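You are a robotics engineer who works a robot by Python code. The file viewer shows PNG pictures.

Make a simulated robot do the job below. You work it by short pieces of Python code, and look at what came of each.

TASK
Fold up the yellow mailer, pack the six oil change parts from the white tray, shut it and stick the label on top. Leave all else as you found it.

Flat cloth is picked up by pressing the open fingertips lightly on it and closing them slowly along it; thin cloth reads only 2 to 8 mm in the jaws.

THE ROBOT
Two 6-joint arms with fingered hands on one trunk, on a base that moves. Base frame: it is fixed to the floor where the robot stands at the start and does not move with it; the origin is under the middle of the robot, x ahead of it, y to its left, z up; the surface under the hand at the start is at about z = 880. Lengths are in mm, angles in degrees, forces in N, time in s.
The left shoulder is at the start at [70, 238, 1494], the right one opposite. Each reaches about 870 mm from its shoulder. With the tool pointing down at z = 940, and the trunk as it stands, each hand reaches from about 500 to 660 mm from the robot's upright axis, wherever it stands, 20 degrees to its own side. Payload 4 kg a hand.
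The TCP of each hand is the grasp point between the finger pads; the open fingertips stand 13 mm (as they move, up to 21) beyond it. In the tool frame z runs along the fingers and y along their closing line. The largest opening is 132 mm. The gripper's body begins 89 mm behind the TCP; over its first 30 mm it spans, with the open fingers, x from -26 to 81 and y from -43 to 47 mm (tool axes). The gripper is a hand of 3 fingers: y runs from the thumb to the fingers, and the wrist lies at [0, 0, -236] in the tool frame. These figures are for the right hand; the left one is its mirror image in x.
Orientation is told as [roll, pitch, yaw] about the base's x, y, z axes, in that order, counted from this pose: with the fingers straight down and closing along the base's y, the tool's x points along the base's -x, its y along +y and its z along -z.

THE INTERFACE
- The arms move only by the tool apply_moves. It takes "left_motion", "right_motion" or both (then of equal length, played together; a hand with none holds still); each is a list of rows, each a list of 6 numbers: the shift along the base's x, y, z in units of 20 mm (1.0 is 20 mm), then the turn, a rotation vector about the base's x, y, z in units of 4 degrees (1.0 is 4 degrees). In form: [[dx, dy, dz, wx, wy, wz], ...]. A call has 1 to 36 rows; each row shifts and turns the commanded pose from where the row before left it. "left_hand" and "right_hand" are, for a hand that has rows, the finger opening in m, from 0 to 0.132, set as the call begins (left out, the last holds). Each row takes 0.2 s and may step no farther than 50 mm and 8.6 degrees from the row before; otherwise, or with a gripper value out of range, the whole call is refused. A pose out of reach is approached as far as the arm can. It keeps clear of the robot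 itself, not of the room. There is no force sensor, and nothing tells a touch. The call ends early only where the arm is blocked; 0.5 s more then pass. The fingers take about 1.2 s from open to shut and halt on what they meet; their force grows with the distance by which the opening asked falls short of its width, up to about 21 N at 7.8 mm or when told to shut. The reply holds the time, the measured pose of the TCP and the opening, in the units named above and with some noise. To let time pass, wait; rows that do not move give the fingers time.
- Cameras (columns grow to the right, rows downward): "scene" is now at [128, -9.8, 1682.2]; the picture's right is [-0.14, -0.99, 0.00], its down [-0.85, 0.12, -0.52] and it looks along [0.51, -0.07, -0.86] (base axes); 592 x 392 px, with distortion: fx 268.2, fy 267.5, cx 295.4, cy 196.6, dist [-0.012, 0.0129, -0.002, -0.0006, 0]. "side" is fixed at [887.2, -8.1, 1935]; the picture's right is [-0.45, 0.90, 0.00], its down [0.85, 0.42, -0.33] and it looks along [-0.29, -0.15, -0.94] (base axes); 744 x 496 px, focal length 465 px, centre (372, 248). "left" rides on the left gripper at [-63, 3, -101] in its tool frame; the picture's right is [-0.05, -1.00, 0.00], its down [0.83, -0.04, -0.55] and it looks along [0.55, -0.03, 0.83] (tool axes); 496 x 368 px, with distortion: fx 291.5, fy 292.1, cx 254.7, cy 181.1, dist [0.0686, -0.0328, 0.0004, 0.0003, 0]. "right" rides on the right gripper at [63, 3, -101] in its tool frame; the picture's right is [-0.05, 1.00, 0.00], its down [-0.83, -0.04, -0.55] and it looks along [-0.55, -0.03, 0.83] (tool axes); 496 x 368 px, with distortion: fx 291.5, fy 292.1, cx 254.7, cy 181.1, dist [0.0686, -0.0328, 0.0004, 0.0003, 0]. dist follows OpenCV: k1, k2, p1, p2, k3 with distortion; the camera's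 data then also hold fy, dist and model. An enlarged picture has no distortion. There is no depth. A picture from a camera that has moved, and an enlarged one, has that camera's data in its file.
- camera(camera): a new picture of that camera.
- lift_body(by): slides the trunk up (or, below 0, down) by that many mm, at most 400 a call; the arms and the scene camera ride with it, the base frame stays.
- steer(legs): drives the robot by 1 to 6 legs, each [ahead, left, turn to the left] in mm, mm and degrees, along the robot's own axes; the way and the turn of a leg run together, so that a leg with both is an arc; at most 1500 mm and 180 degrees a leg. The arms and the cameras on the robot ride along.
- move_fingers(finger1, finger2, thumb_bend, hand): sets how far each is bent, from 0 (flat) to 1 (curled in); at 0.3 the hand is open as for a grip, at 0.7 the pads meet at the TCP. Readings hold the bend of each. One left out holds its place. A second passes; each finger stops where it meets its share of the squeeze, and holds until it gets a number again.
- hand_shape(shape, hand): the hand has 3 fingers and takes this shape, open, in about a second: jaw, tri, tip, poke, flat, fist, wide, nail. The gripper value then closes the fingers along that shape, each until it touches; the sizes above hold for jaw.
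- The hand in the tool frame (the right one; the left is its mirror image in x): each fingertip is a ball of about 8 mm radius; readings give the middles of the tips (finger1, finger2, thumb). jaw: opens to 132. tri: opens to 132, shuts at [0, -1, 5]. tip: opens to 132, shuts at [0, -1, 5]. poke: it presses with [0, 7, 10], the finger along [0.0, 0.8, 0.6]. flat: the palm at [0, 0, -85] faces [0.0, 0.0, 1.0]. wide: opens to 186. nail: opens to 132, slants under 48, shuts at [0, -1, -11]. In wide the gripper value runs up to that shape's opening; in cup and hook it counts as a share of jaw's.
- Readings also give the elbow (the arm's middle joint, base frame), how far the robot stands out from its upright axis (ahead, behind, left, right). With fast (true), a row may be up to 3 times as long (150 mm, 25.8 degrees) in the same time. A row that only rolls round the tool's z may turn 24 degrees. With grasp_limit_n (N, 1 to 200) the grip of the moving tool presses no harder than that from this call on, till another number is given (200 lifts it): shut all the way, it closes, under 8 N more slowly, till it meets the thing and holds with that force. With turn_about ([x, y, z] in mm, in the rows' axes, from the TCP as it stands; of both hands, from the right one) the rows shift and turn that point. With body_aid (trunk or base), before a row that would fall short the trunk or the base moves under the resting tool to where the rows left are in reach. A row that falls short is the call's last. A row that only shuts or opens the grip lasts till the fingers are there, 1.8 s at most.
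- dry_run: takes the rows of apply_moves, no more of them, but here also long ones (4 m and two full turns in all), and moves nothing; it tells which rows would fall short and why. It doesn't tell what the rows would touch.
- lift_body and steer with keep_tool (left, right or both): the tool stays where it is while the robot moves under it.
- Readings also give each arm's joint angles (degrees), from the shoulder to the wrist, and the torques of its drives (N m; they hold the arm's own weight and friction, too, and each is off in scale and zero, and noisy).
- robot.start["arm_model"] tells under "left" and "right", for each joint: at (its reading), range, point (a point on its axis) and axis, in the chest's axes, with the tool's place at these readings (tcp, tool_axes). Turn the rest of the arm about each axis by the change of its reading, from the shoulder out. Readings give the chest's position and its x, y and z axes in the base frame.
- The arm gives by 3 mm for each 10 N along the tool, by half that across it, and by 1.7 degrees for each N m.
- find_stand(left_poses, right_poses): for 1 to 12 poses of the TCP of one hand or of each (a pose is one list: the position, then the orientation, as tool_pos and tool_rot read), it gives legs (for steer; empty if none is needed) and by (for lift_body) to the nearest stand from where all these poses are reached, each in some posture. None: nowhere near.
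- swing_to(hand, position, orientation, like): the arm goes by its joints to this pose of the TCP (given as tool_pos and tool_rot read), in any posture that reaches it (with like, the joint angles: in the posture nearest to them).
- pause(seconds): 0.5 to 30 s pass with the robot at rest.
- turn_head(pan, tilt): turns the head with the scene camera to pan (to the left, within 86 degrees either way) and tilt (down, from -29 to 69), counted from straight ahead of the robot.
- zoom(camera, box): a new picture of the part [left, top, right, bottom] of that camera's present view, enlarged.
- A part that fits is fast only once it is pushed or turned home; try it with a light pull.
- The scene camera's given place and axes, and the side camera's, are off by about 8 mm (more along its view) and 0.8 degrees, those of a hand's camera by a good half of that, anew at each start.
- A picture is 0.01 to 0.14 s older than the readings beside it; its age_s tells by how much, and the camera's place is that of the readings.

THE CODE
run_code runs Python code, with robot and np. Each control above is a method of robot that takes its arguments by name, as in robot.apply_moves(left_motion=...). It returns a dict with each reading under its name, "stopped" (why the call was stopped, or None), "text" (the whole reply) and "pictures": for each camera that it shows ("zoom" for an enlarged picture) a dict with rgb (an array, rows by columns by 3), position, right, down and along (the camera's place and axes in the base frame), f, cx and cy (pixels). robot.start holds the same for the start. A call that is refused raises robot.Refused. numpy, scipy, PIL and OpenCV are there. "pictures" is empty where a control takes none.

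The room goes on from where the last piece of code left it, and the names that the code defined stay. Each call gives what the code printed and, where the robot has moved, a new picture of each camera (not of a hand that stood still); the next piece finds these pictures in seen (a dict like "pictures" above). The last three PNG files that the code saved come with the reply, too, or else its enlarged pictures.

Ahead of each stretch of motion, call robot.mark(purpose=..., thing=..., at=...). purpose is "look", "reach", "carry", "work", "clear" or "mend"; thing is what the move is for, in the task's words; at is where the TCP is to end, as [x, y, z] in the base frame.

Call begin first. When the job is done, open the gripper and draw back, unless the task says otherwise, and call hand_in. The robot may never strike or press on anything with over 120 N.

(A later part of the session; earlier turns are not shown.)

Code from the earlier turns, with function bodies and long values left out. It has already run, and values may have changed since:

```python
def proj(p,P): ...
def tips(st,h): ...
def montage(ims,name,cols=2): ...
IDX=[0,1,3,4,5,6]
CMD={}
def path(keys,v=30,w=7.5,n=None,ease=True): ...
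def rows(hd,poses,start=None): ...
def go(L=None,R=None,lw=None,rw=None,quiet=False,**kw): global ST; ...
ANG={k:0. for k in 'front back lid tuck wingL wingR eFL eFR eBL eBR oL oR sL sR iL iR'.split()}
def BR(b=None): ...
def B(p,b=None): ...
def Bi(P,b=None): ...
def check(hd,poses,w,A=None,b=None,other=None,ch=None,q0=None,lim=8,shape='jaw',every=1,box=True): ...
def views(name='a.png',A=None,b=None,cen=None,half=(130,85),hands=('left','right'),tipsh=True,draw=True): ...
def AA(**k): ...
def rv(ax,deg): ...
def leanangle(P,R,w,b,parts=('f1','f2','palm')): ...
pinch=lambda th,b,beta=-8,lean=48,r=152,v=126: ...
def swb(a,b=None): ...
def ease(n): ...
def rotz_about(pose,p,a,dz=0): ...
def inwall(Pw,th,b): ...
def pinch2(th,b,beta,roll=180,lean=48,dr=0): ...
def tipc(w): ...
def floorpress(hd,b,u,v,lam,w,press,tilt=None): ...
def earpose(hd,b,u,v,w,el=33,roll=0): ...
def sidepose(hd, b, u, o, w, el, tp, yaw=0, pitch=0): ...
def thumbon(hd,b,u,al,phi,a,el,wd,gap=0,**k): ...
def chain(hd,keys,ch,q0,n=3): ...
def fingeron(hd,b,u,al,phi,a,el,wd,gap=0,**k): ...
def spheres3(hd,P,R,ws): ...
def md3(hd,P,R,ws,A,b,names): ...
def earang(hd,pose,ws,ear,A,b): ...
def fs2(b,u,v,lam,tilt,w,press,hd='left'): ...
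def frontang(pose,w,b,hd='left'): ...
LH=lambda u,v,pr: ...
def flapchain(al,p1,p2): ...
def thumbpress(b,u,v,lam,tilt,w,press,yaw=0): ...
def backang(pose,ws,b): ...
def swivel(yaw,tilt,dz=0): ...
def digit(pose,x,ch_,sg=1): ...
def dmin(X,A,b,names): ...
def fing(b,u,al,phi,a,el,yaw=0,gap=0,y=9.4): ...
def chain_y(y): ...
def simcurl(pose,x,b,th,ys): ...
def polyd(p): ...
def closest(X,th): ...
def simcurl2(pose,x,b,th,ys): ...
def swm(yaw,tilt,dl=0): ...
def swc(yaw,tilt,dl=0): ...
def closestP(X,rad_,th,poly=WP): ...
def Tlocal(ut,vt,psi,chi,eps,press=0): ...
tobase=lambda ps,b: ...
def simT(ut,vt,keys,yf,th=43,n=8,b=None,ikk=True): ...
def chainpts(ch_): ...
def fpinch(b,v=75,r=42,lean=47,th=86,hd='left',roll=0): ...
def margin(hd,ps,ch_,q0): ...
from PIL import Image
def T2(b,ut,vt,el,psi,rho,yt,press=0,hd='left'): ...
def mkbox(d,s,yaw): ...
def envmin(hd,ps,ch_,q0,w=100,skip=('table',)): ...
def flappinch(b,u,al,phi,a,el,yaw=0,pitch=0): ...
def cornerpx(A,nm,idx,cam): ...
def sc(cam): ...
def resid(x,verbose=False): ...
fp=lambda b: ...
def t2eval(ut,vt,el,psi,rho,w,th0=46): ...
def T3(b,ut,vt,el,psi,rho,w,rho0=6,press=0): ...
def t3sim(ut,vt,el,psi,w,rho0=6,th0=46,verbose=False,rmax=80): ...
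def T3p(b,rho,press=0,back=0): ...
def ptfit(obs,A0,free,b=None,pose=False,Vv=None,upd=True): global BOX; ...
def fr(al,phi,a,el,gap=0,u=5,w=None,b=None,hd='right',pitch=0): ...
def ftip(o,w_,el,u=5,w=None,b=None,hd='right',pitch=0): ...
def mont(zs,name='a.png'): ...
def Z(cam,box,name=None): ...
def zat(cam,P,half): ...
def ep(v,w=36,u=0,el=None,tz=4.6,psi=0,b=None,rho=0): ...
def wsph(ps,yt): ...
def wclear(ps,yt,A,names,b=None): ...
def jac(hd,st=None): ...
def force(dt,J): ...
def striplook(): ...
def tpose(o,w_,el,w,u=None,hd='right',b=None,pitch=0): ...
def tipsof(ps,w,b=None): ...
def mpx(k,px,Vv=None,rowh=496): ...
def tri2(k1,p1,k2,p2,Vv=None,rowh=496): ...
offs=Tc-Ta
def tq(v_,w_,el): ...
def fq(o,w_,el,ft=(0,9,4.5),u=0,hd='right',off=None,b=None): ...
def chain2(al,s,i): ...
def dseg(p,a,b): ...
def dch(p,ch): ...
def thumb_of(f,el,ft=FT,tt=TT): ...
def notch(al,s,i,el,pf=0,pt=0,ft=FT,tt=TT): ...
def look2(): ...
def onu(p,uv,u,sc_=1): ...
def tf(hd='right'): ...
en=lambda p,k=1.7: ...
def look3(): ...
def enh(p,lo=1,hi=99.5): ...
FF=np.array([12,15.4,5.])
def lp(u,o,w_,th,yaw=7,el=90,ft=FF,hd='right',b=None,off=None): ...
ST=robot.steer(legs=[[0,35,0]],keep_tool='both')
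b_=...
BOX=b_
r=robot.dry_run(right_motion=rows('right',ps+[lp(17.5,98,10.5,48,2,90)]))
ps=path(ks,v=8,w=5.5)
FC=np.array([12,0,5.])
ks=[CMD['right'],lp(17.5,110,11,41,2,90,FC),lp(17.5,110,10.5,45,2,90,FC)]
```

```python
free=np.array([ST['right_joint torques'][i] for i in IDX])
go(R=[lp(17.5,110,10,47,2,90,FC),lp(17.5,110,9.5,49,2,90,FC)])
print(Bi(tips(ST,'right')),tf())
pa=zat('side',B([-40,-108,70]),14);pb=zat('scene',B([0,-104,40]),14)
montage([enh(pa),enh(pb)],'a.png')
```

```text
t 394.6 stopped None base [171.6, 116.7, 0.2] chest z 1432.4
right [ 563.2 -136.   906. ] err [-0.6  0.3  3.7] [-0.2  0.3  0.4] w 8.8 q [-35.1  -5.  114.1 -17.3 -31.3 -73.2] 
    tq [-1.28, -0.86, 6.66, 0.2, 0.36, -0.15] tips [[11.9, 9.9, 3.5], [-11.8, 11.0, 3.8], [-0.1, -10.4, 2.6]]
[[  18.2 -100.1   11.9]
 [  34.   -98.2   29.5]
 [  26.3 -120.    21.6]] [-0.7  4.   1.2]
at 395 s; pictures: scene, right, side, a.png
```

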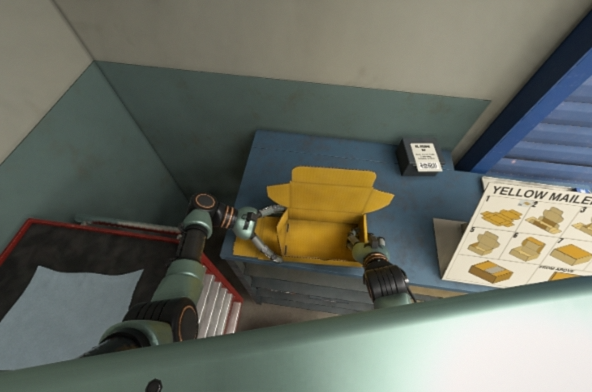

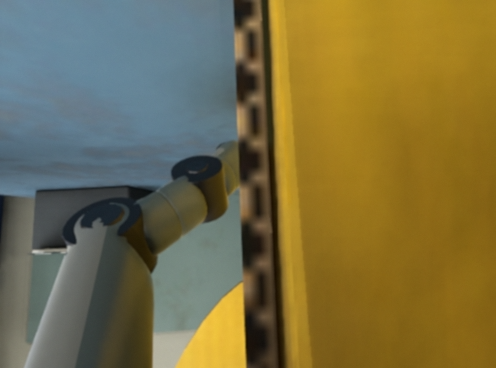

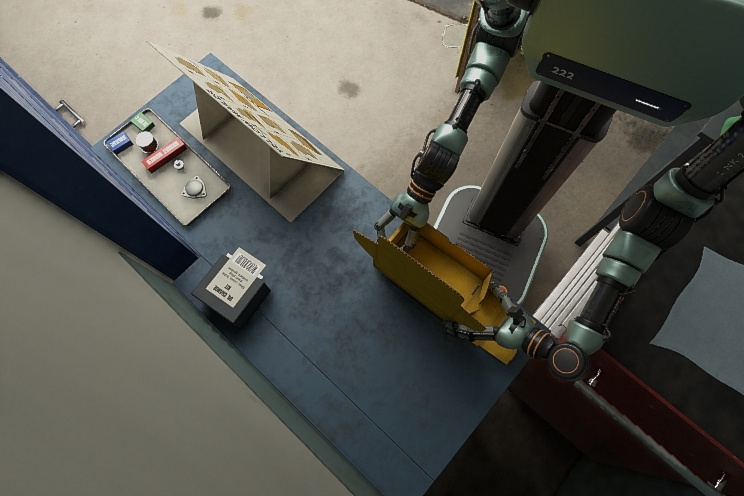

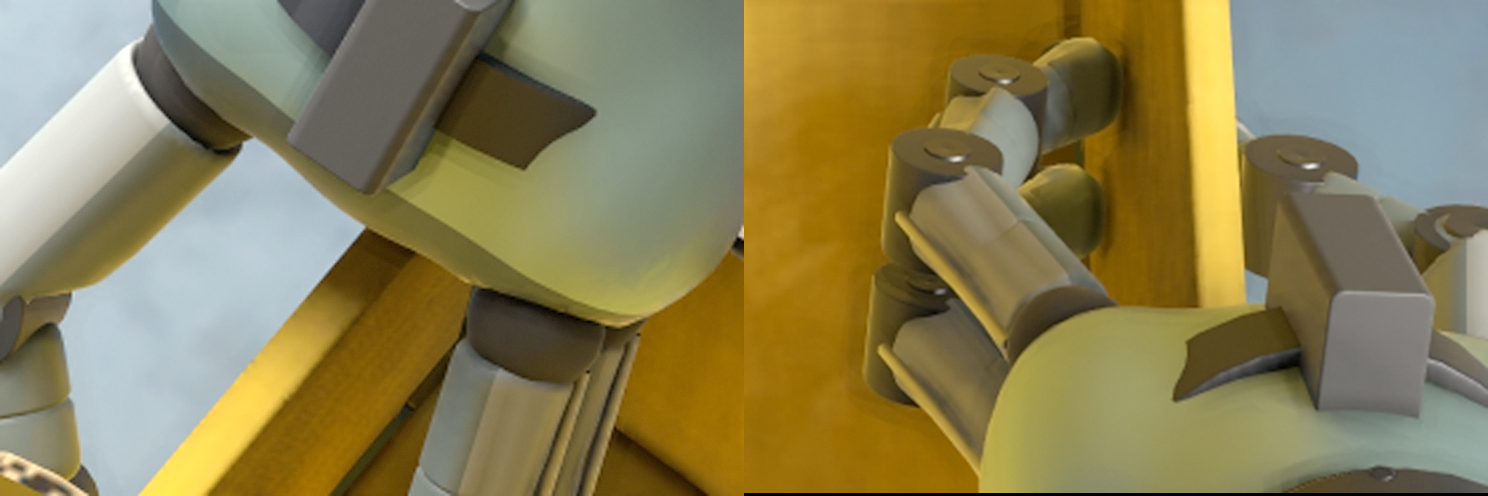

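```python
go(R=[lp(17.5,110,8,50.5,2,90,FC),lp(17.5,110,6.5,52,2,90,FC)])
print(Bi(tips(ST,'right')),tf())
def wrench(hd='right'):
    J=jac(hd);dt=np.array([ST[hd+'_joint torques'][i] for i in IDX])-free
    w_=np.linalg.lstsq(J,-dt,rcond=None)[0];return w_[:3]@BR(),w_[3:]@BR()
print(wrench())
pa=zat('side',B([-40,-108,70]),14);pb=zat('scene',B([0,-104,40]),14)
montage([enh(pa),enh(pb)],'a.png')
```

```text
t 395.5 stopped None base [171.6, 116.6, 0.2] chest z 1430.4
right [ 562.7 -136.4  907.3] err [-0.5 -0.2  7.8] [0.2 1.6 0.7] w 8.8 q [-35.5  -5.  113.3 -18.1 -28.2 -72.3] 
    tq [-5.69, -3.16, 1.29, 0.61, -0.45, -0.13] tips [[11.9, 9.9, 3.5], [-12.0, 9.9, 5.1], [-0.1, -10.4, 2.6]]
[[  18.1 -100.6   13.1]
 [  34.6  -99.8   30.5]
 [  26.  -120.5   22.9]] [ 4.3 -3.3  9.4]
(array([ 5.9, -4.3, 12.5]), array([0.4, 1.7, 0.5]))
at 395 s; pictures: scene, left, side, a.png
```

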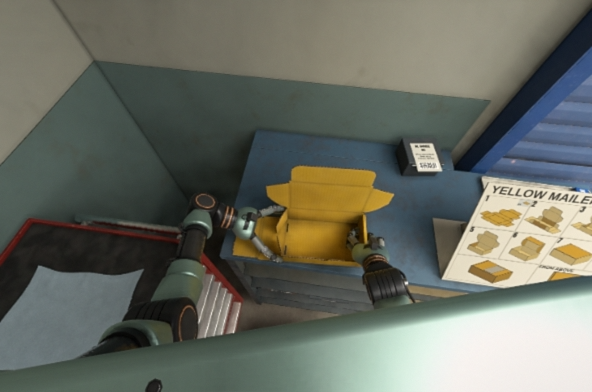

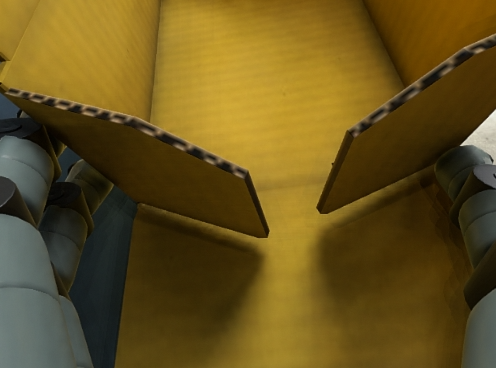

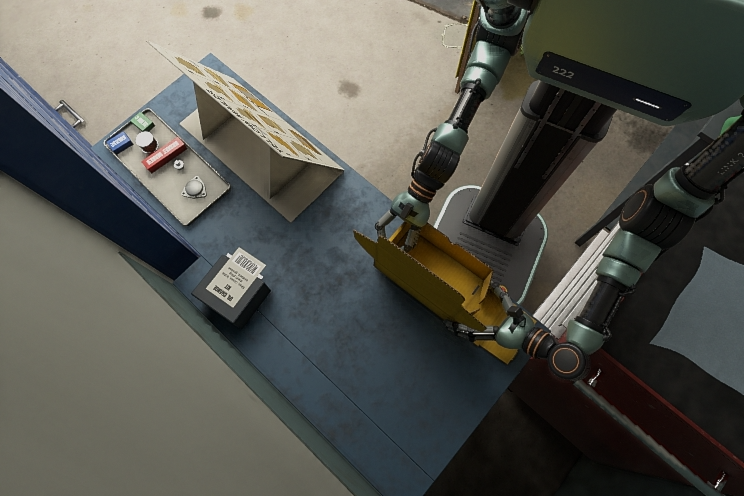

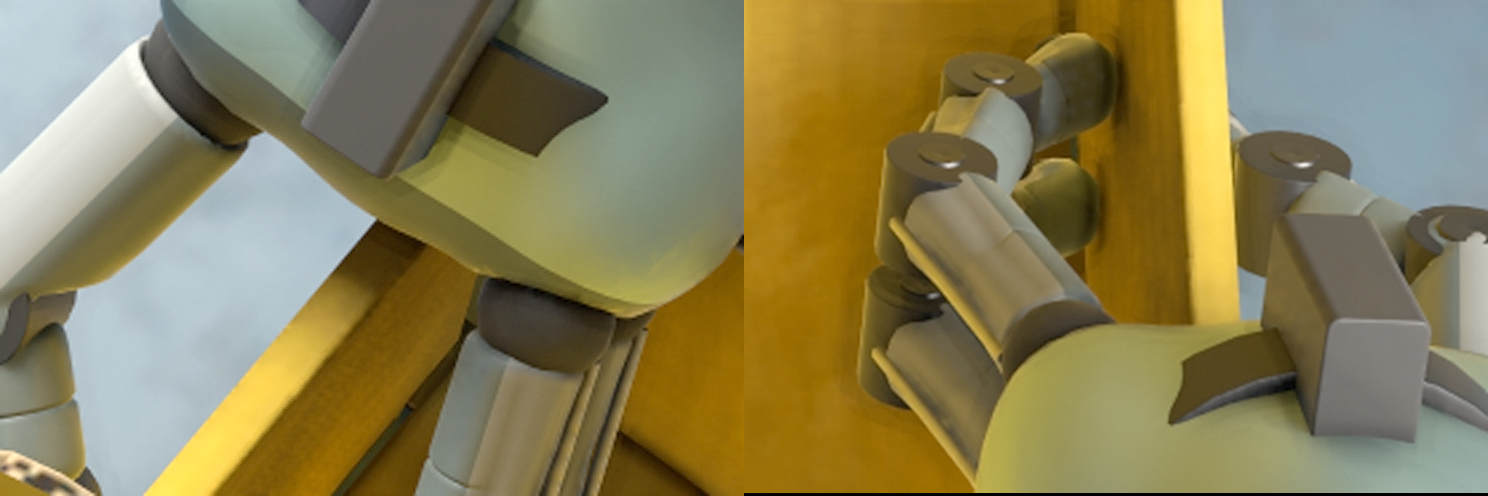

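```python
p0=zat('scene',B([55,-108,60]),8)
go(R=[lp(17.5,110,2,51.3,2,90,FC),lp(17.5,110,-2.5,51,2,90,FC)])
print(Bi(tips(ST,'right')),tf(),wrench())
p1=zat('scene',B([55,-108,60]),8);pa=zat('side',B([-10,-108,40]),14);pb=zat('scene',B([0,-104,40]),14)
montage([enh(p0),enh(p1),enh(pa),enh(pb)],'a.png')
```

```text
t 396.2 stopped None base [171.6, 116.6, 0.2] chest z 1432.1
right [ 564.2 -134.6  903. ] err [ 0.8  1.6 12.6] [0.6 2.  0.8] w 8.9 q [-34.7  -4.4 113.1 -16.  -30.3 -73.5] 
    tq [-9.55, -2.49, -6.94, 0.84, -2.39, 0.02] tips [[11.9, 9.9, 3.5], [-12.0, 9.9, 5.1], [-0.1, -10.4, 2.6]]
[[  18.9  -98.4    9. ]
 [  35.8  -97.7   25.9]
 [  27.1 -118.4   18.5]] [-1.4 -1.6 29.2] (array([ 1.5, -1.6, 35. ]), array([-0. ,  3.1,  0.3]))
at 396 s; pictures: scene, right, side, a.png
```

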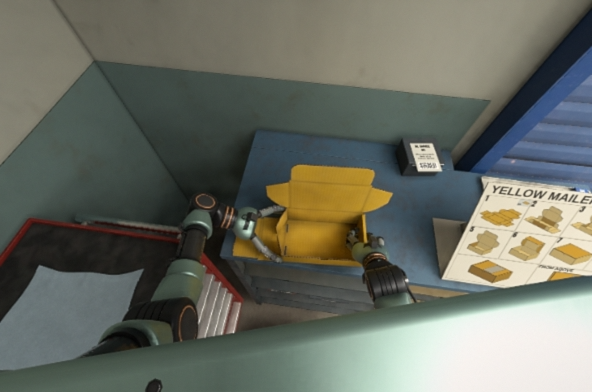

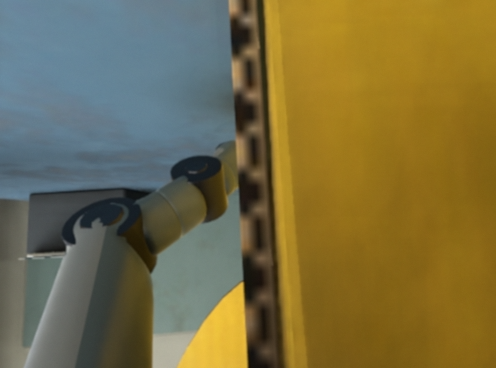

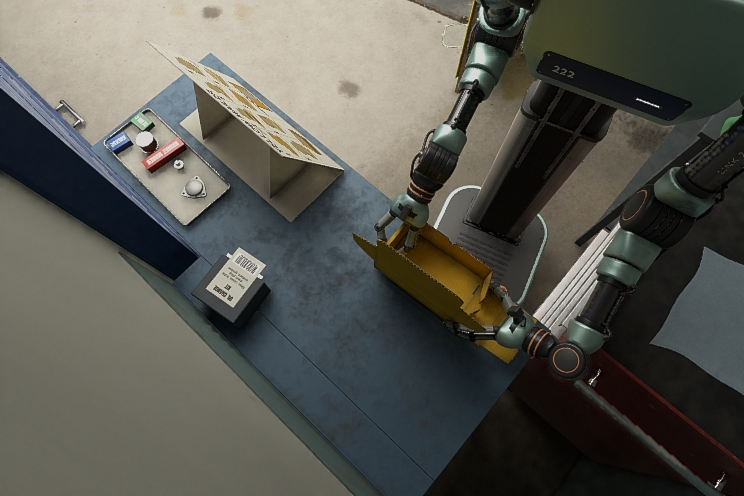

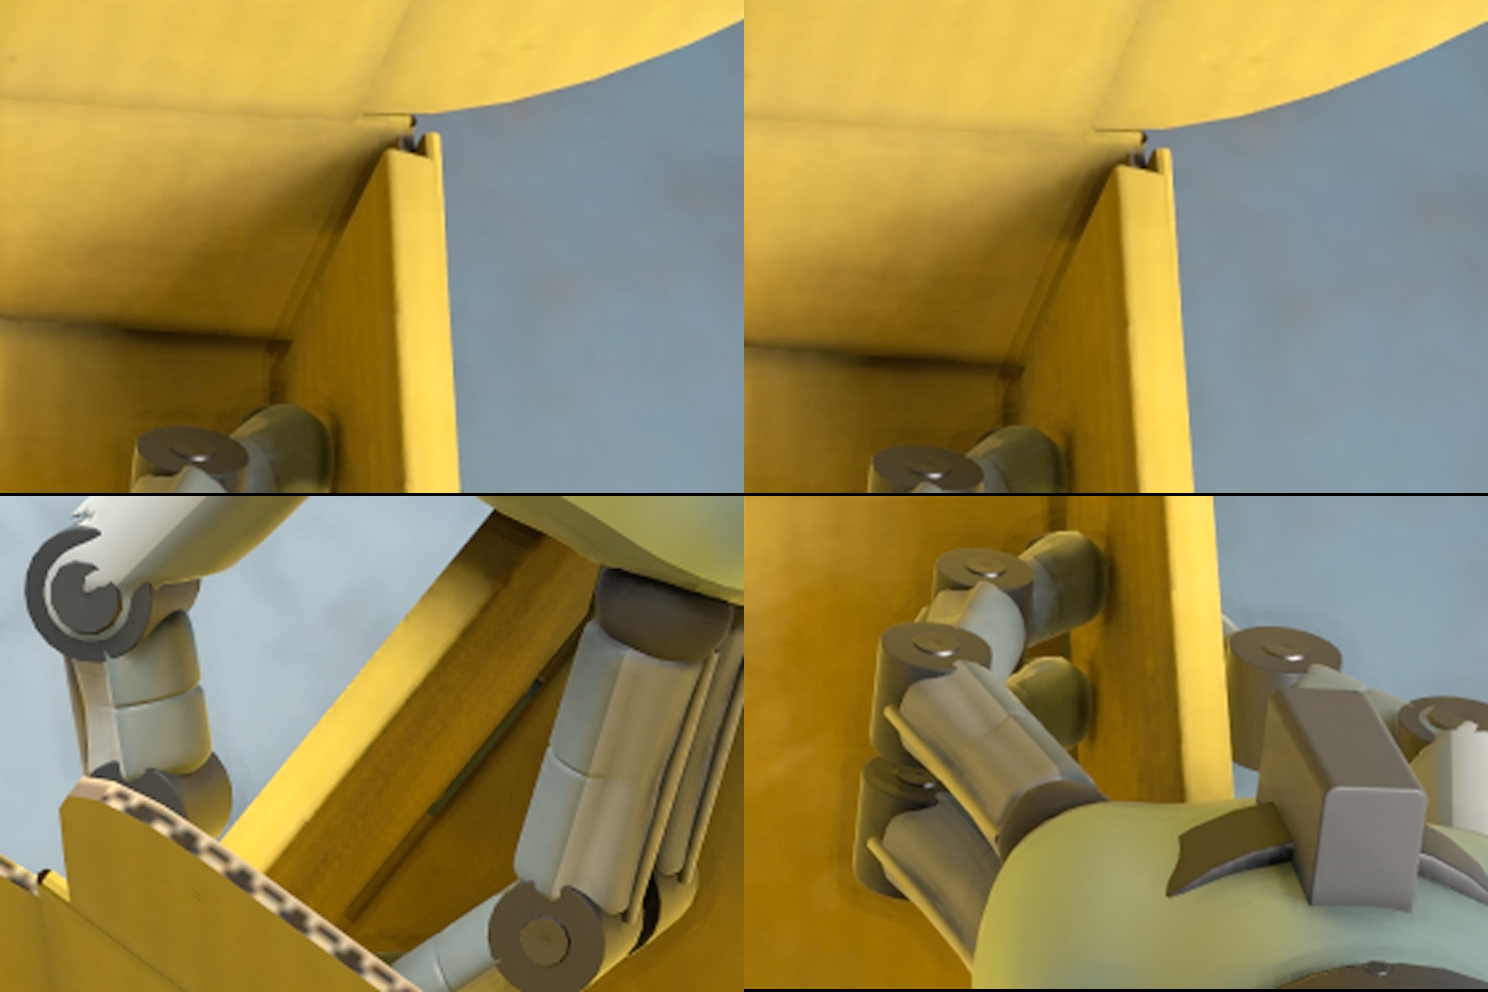

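```python
go(R=[lp(17.5,109.5,4,50,2,90,FC),lp(17.5,109,9,49,2,90,FC),lp(17.5,109,9.5,49,2,90,FC)],rw=14,grasp_limit_n=200)
print(Bi(tips(ST,'right')),tf(),wrench())
p0=zat('scene',B([55,-108,60]),8);p2=zat('side',B([-10,-108,40]),14)
go(R=[lp(17.5,109,5,50,2,90,FC),lp(17.5,109,0.5,50.7,2,90,FC)])
print(Bi(tips(ST,'right')),tf(),wrench())
p1=zat('scene',B([55,-108,60]),8);pa=zat('side',B([-10,-108,40]),14)
montage([enh(p0),enh(p1),enh(p2),enh(pa)],'a.png')
```

```text
t 397.2 stopped None base [171.6, 116.8, 0.2] chest z 1431.0
right [ 561.8 -133.4  904.8] err [-2.3  1.9  2.5] [0.2 0.8 0.8] w 12.7 q [-35.   -5.  114.  -16.2 -31.6 -74.1] 
    tq [-1.19, -1.47, 6.51, 0.04, 0.71, 0.09] tips [[12.3, 13.2, 3.5], [-12.3, 11.8, 5.4], [0.2, -13.9, 2.8]]
[[  15.7  -94.6   10.5]
 [  33.6  -95.1   27.6]
 [  24.6 -121.3   20. ]] [-0.5  2.1  1.3] (array([-0.2,  2.6,  2.3]), array([-0.1,  0.5,  0.2]))
t 398.0 stopped None base [171.6, 116.7, 0.2] chest z 1430.8
right [ 562.6 -132.5  904.1] err [-1.1  2.8 10.7] [0.4 1.7 0.7] w 13.9 q [-34.7  -4.9 113.1 -16.5 -30.4 -73.5] 
    tq [-6.83, -1.36, -2.39, 0.42, -1.26, -0.06] tips [[12.3, 13.2, 3.5], [-12.3, 11.8, 5.4], [0.2, -13.9, 2.8]]
[[  16.5  -93.5    9.7]
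 [  34.1  -94.1   27.1]
 [  25.1 -120.2   19.3]] [-1.7  2.2 20. ] (array([ 0.6,  2.6, 24.4]), array([-0.3,  2.4, -0.2]))
at 398 s; pictures: scene, right, side, a.png
```

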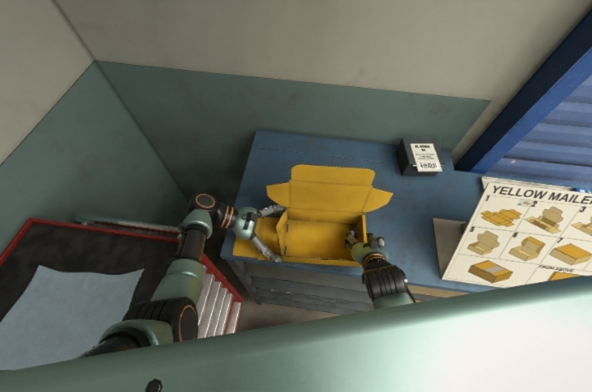

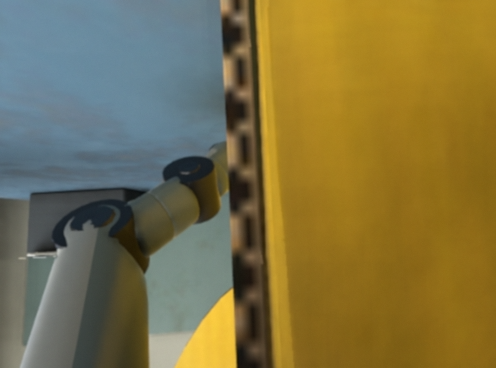

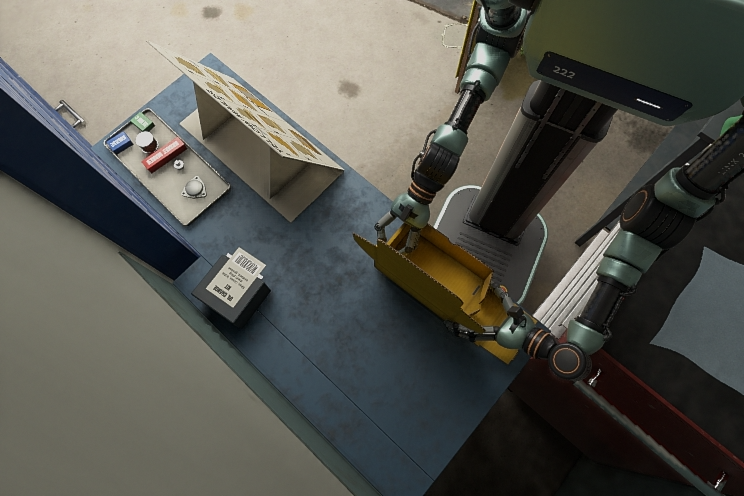

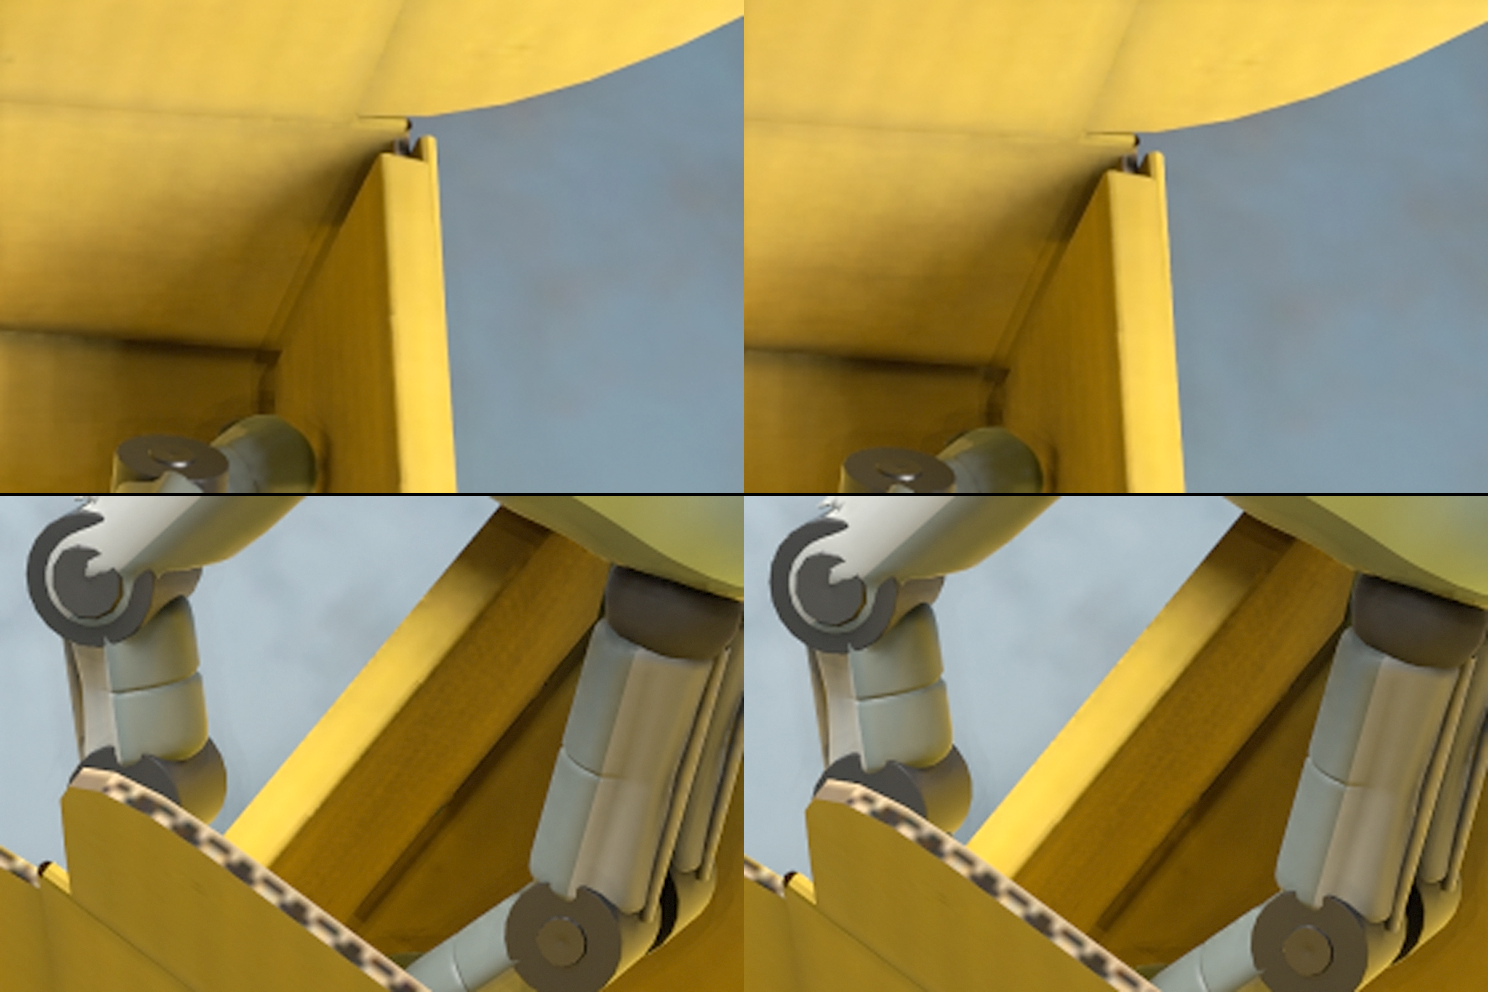

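```python
go(R=[CMD['right']]*3,rw=0,grasp_limit_n=7)
print(Bi(tips(ST,'right')),tf(),wrench())
p1=zat('scene',B([55,-108,60]),8);pa=zat('side',B([-10,-108,40]),14)
montage([enh(p1),enh(pa)],'a.png')
```

```text
t 399.1 stopped None base [171.6, 116.7, 0.2] chest z 1430.7
right [ 564.6 -131.5  904.4] err [ 0.9  3.8 11. ] [0.9 1.3 1.4] w 8.6 q [-34.8  -4.6 113.1 -15.4 -29.7 -74.1] 
    tq [-7.28, -1.79, -3.07, 0.09, -2.13, -0.02] tips [[12.3, 9.4, 4.9], [-12.6, 8.4, 4.7], [0.3, -15.1, 4.3]]
[[  19.4  -95.7    9.2]
 [  35.5  -96.    28.2]
 [  28.2 -119.9   18.4]] [-1.4  1.7 21.4] (array([ 0.3,  0.8, 24.5]), array([0.5, 1.8, 0.8]))
at 399 s; pictures: scene, right, side, a.png
```

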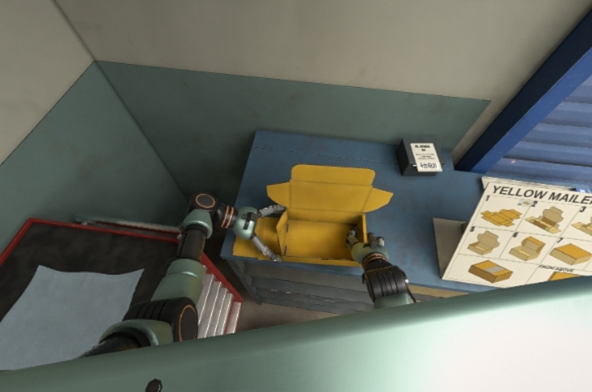

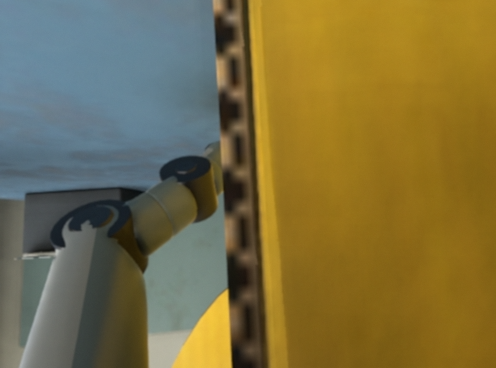

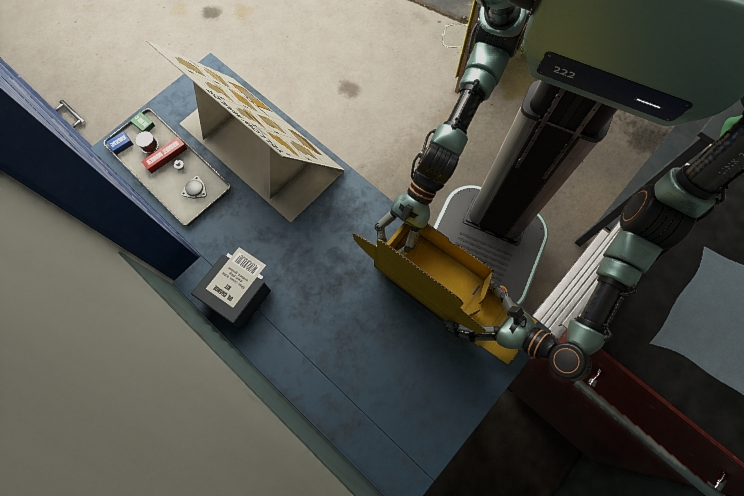

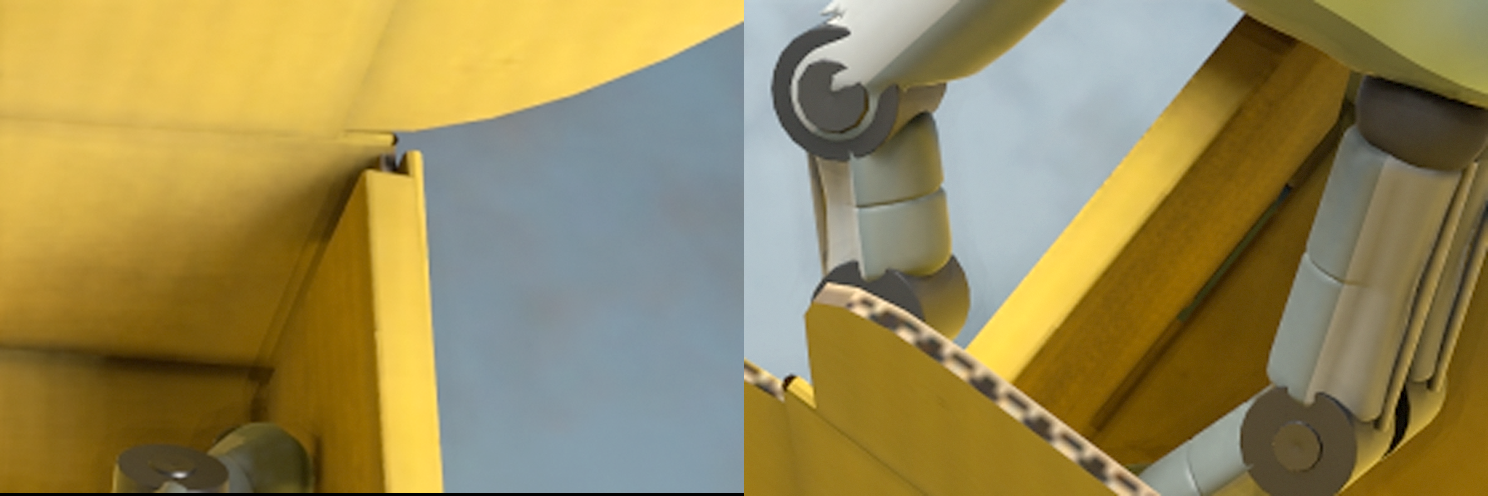

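```python
go(R=[lp(17.5,109.5,-2,51.5,2,90,FC),lp(17.5,110,-4.5,52,2,90,FC)])
print(Bi(tips(ST,'right')),tf(),wrench())
p1=zat('scene',B([55,-108,60]),8);pa=zat('side',B([-10,-108,40]),14)
def crop(p,P,hw,k=1.0):
    uv=proj(p,P);a=p['rgb'];x,y=uv
    I=Image.fromarray(a).resize((744,496),Image.BICUBIC,box=(x-hw*1.5,y-hw,x+hw*1.5,y+hw));return enh({'rgb':np.array(I)})
montage([enh(p1),enh(pa),crop(p1,B([64,-108,70]),40),crop(zat('side',B([-35,-106,0]),8),B([-35,-106,0]),110)],'a.png')
```

```text
t 399.9 stopped None base [171.6, 116.7, 0.2] chest z 1431.8
right [ 564.6 -131.1  904.1] err [ 1.4  5.1 15.6] [1.1 2.4 1.5] w 7.0 q [-34.9  -4.2 112.9 -14.9 -29.3 -74.3] 
    tq [-13.06, -2.17, -9.18, 0.59, -3.4, -0.1] tips [[12.3, 7.8, 5.4], [-11.3, 8.2, 5.0], [0.0, -13.9, 3.9]]
[[  19.8  -96.9    8.5]
 [  34.8  -95.8   26.7]
 [  27.9 -118.3   18.6]] [ 3.7  0.9 31. ] (array([ 7.1,  0.5, 37.6]), array([0. , 3.6, 0.3]))
at 400 s; pictures: scene, side, a.png
```

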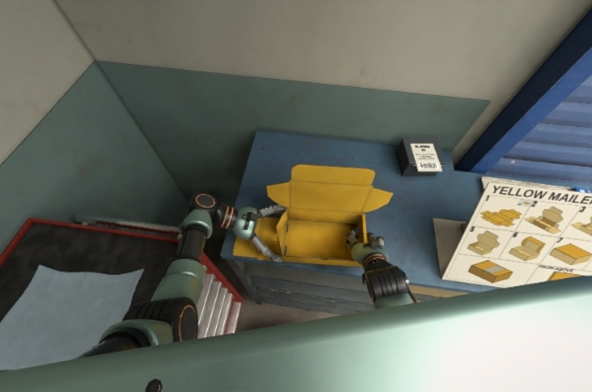

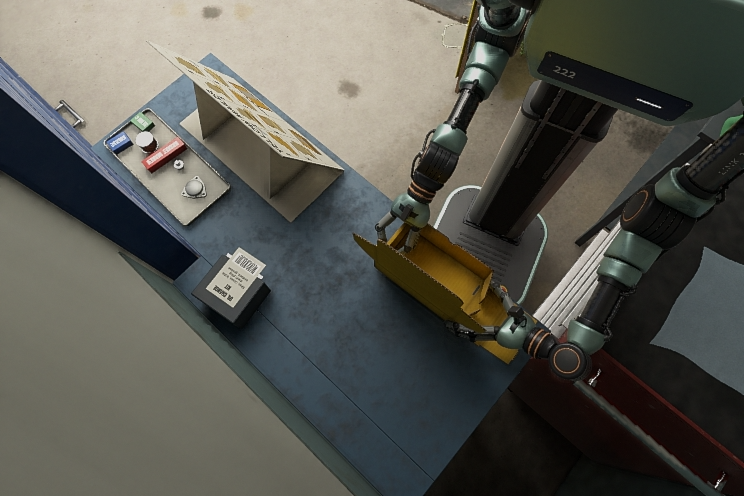

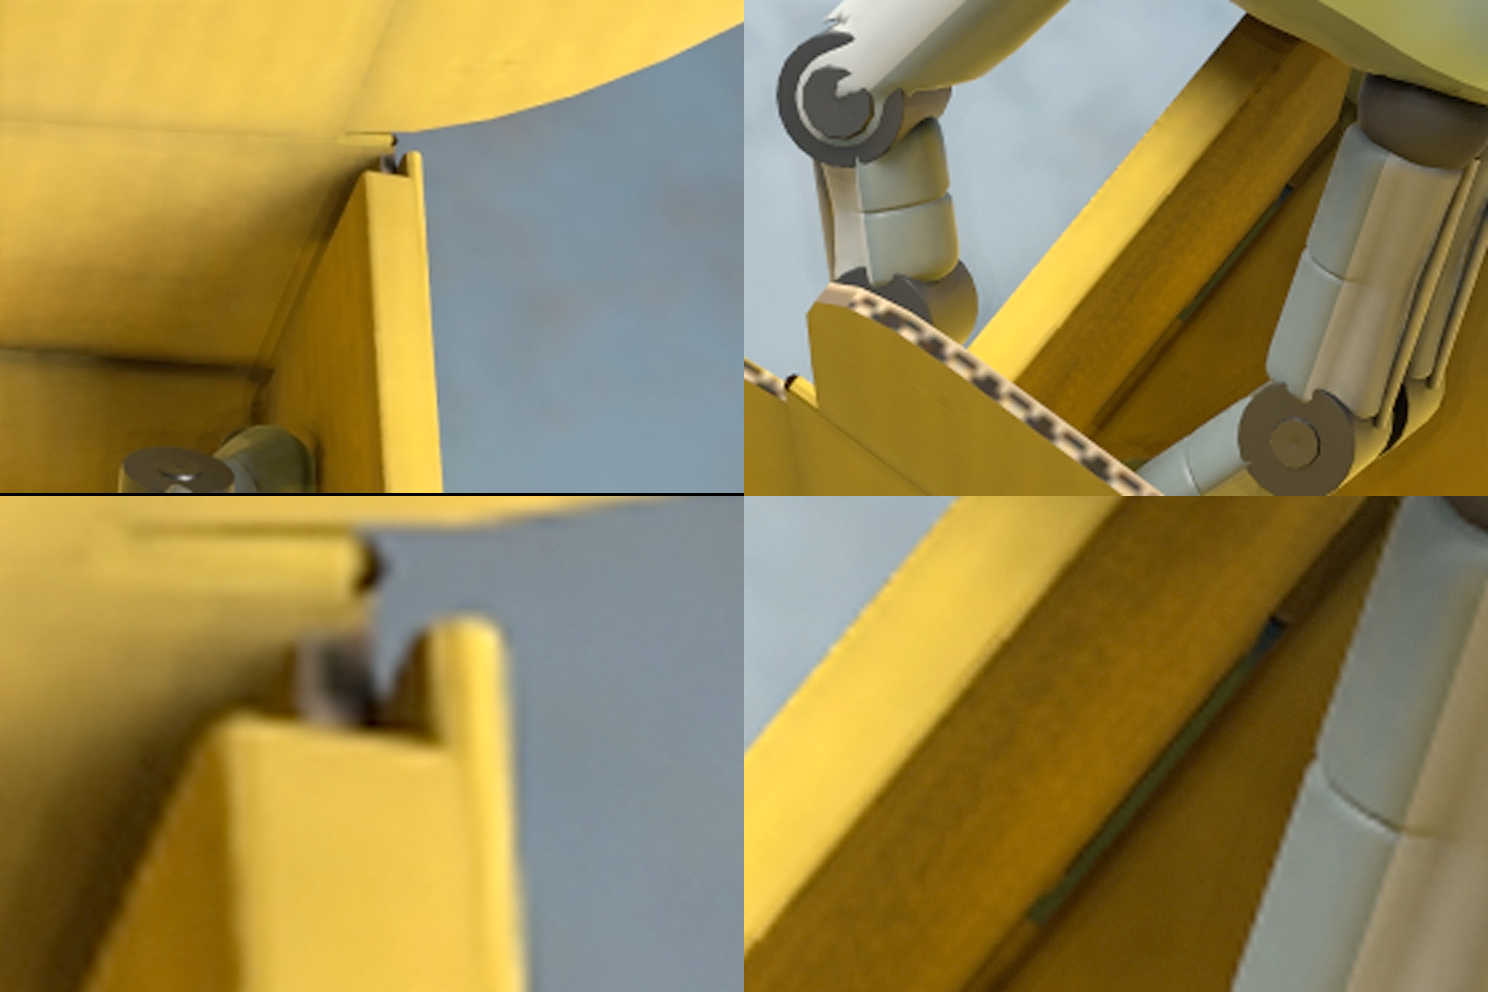

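```python
go(R=[lp(17.5,109.5,-2,51.3,2,90,FC),lp(17.5,109,1,50.5,2,90,FC),lp(17.5,108.5,6,49.5,2,90,FC),lp(17.5,108,12,47.5,2,90,FC)],rw=34,grasp_limit_n=200)
print(Bi(tips(ST,'right')),tf(),wrench())
p1=zat('scene',B([55,-108,60]),8);pa=zat('side',B([-10,-108,40]),14)
montage([enh(p1),enh(pa),crop(p1,B([64,-108,70]),40),crop(zat('side',B([-35,-106,0]),8),B([-35,-106,0]),110)],'a.png')
```

```text
t 401.1 stopped None base [171.6, 116.7, 0.2] chest z 1431.7
right [ 563.8 -135.6  908. ] err [-0.8 -1.2  3.4] [-0.1  0.   0.2] w 36.5 q [-34.6  -5.3 114.9 -16.  -33.6 -74.5] 
    tq [-1.25, -1.57, 6.97, -0.07, 0.74, 0.06] tips [[12.3, 28.6, 4.9], [-12.2, 25.4, 5.1], [0.0, -26.2, 4.9]]
[[  18.6  -80.8   12.8]
 [  35.4  -83.3   30.7]
 [  29.  -135.2   21.9]] [ 0.5  2.1 -0.2] (array([0.9, 2.2, 0.7]), array([0.1, 0.4, 0.3]))
at 401 s; pictures: scene, right, side, a.png
```

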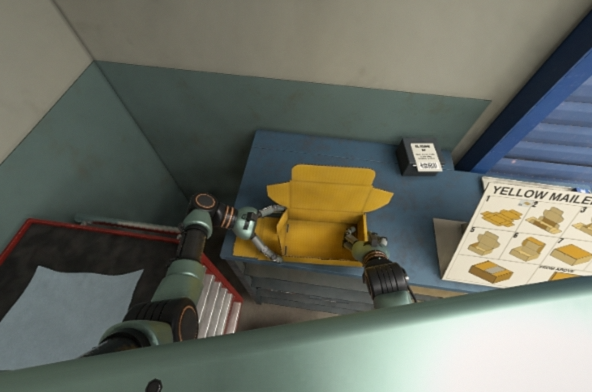

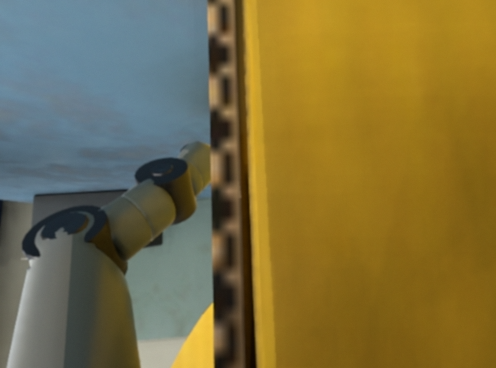

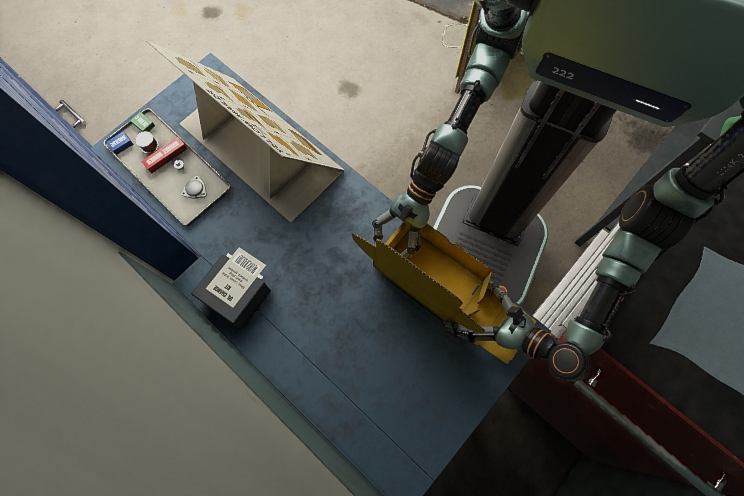

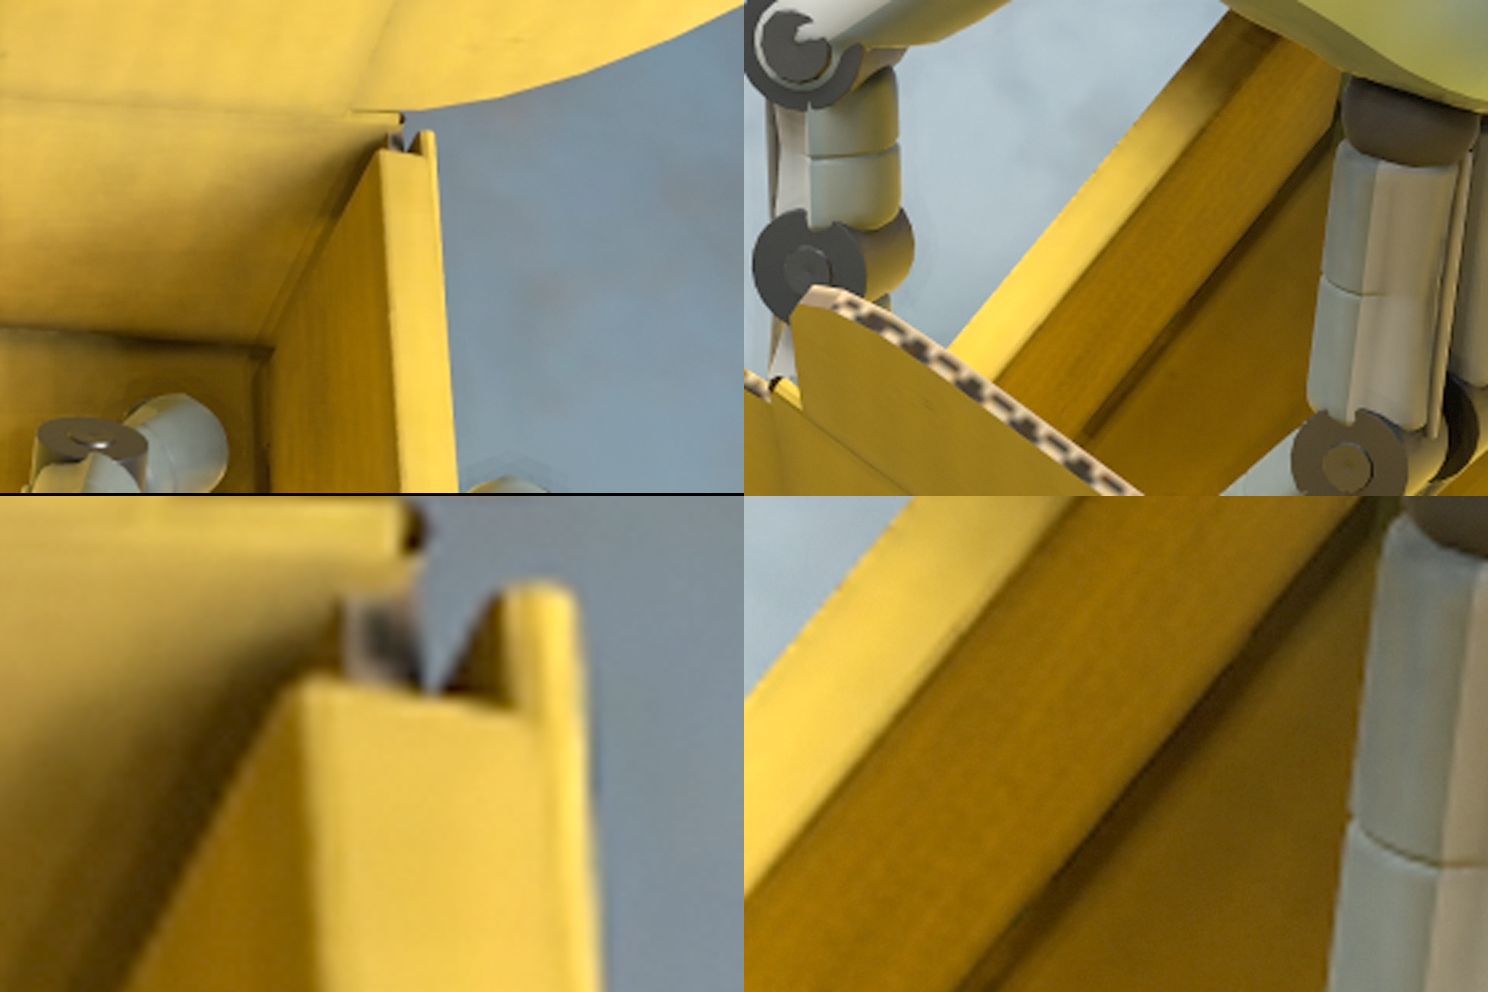

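```python
ANG.update(oR=90,sR=80,iR=99)
BOX=dict(c=B([0,2,0]),yaw=BOX['yaw'])
ks=[CMD['right'],lp(14,110,48,44,2,90,FC),lp(2,111,84,24,1,86,FC),lp(-8,112,96,8,0,82,FC)]
ps=path(ks,v=22,w=7.5)
check('right',ps,34,lim=7)
robot.mark(purpose='work',thing='yellow mailer: right side wall, press its top home',at=[round(float(x)) for x in fq(105.5,70,79,np.array([0,6.3,4.1]))[0]])
go(R=ps)
V=views('a.png',cen=B([0,-60,40]),half=(70,46),hands=('right',))
```

```text
0 [ 564 -134  916] [-34  -6 116 -15 -37 -76]  front:cam:4 eFR:cam:4 oR:cam:7
1 [ 562 -134  936] [-34  -6 121 -13 -43 -78]  
2 [ 560 -134  951] [-32  -5 126  -9 -55 -80]  
3 [ 557 -133  964] [-28  -2 129  -5 -69 -79]  
4 [ 554 -133  973] [-23   2 130   0 -81 -77]  
5 [ 551 -133  978] [-18   7 129   7 -91 -74]  
6 [ 547 -133  982] [-14  11 127  14 -99 -70]  
7 [ 546 -133  983] [ -12   13  125   18 -102  -68]  
t 403.2 stopped None base [171.6, 116.7, 0.2] chest z 1431.9
right [ 544.6 -133.   987.1] err [-1.1 -0.   4.1] [0.2 0.3 0.4] w 34.6 q [ -12.4   13.8  126.8   19.4 -103.1  -67.2] 
    tq [5.57, 2.93, 6.07, 0.22, 0.2, 0.02] tips [[12.3, 25.9, 4.7], [-12.2, 25.4, 5.1], [0.0, -26.2, 4.9]]
at 403 s; pictures: scene, right, side, a.png
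```

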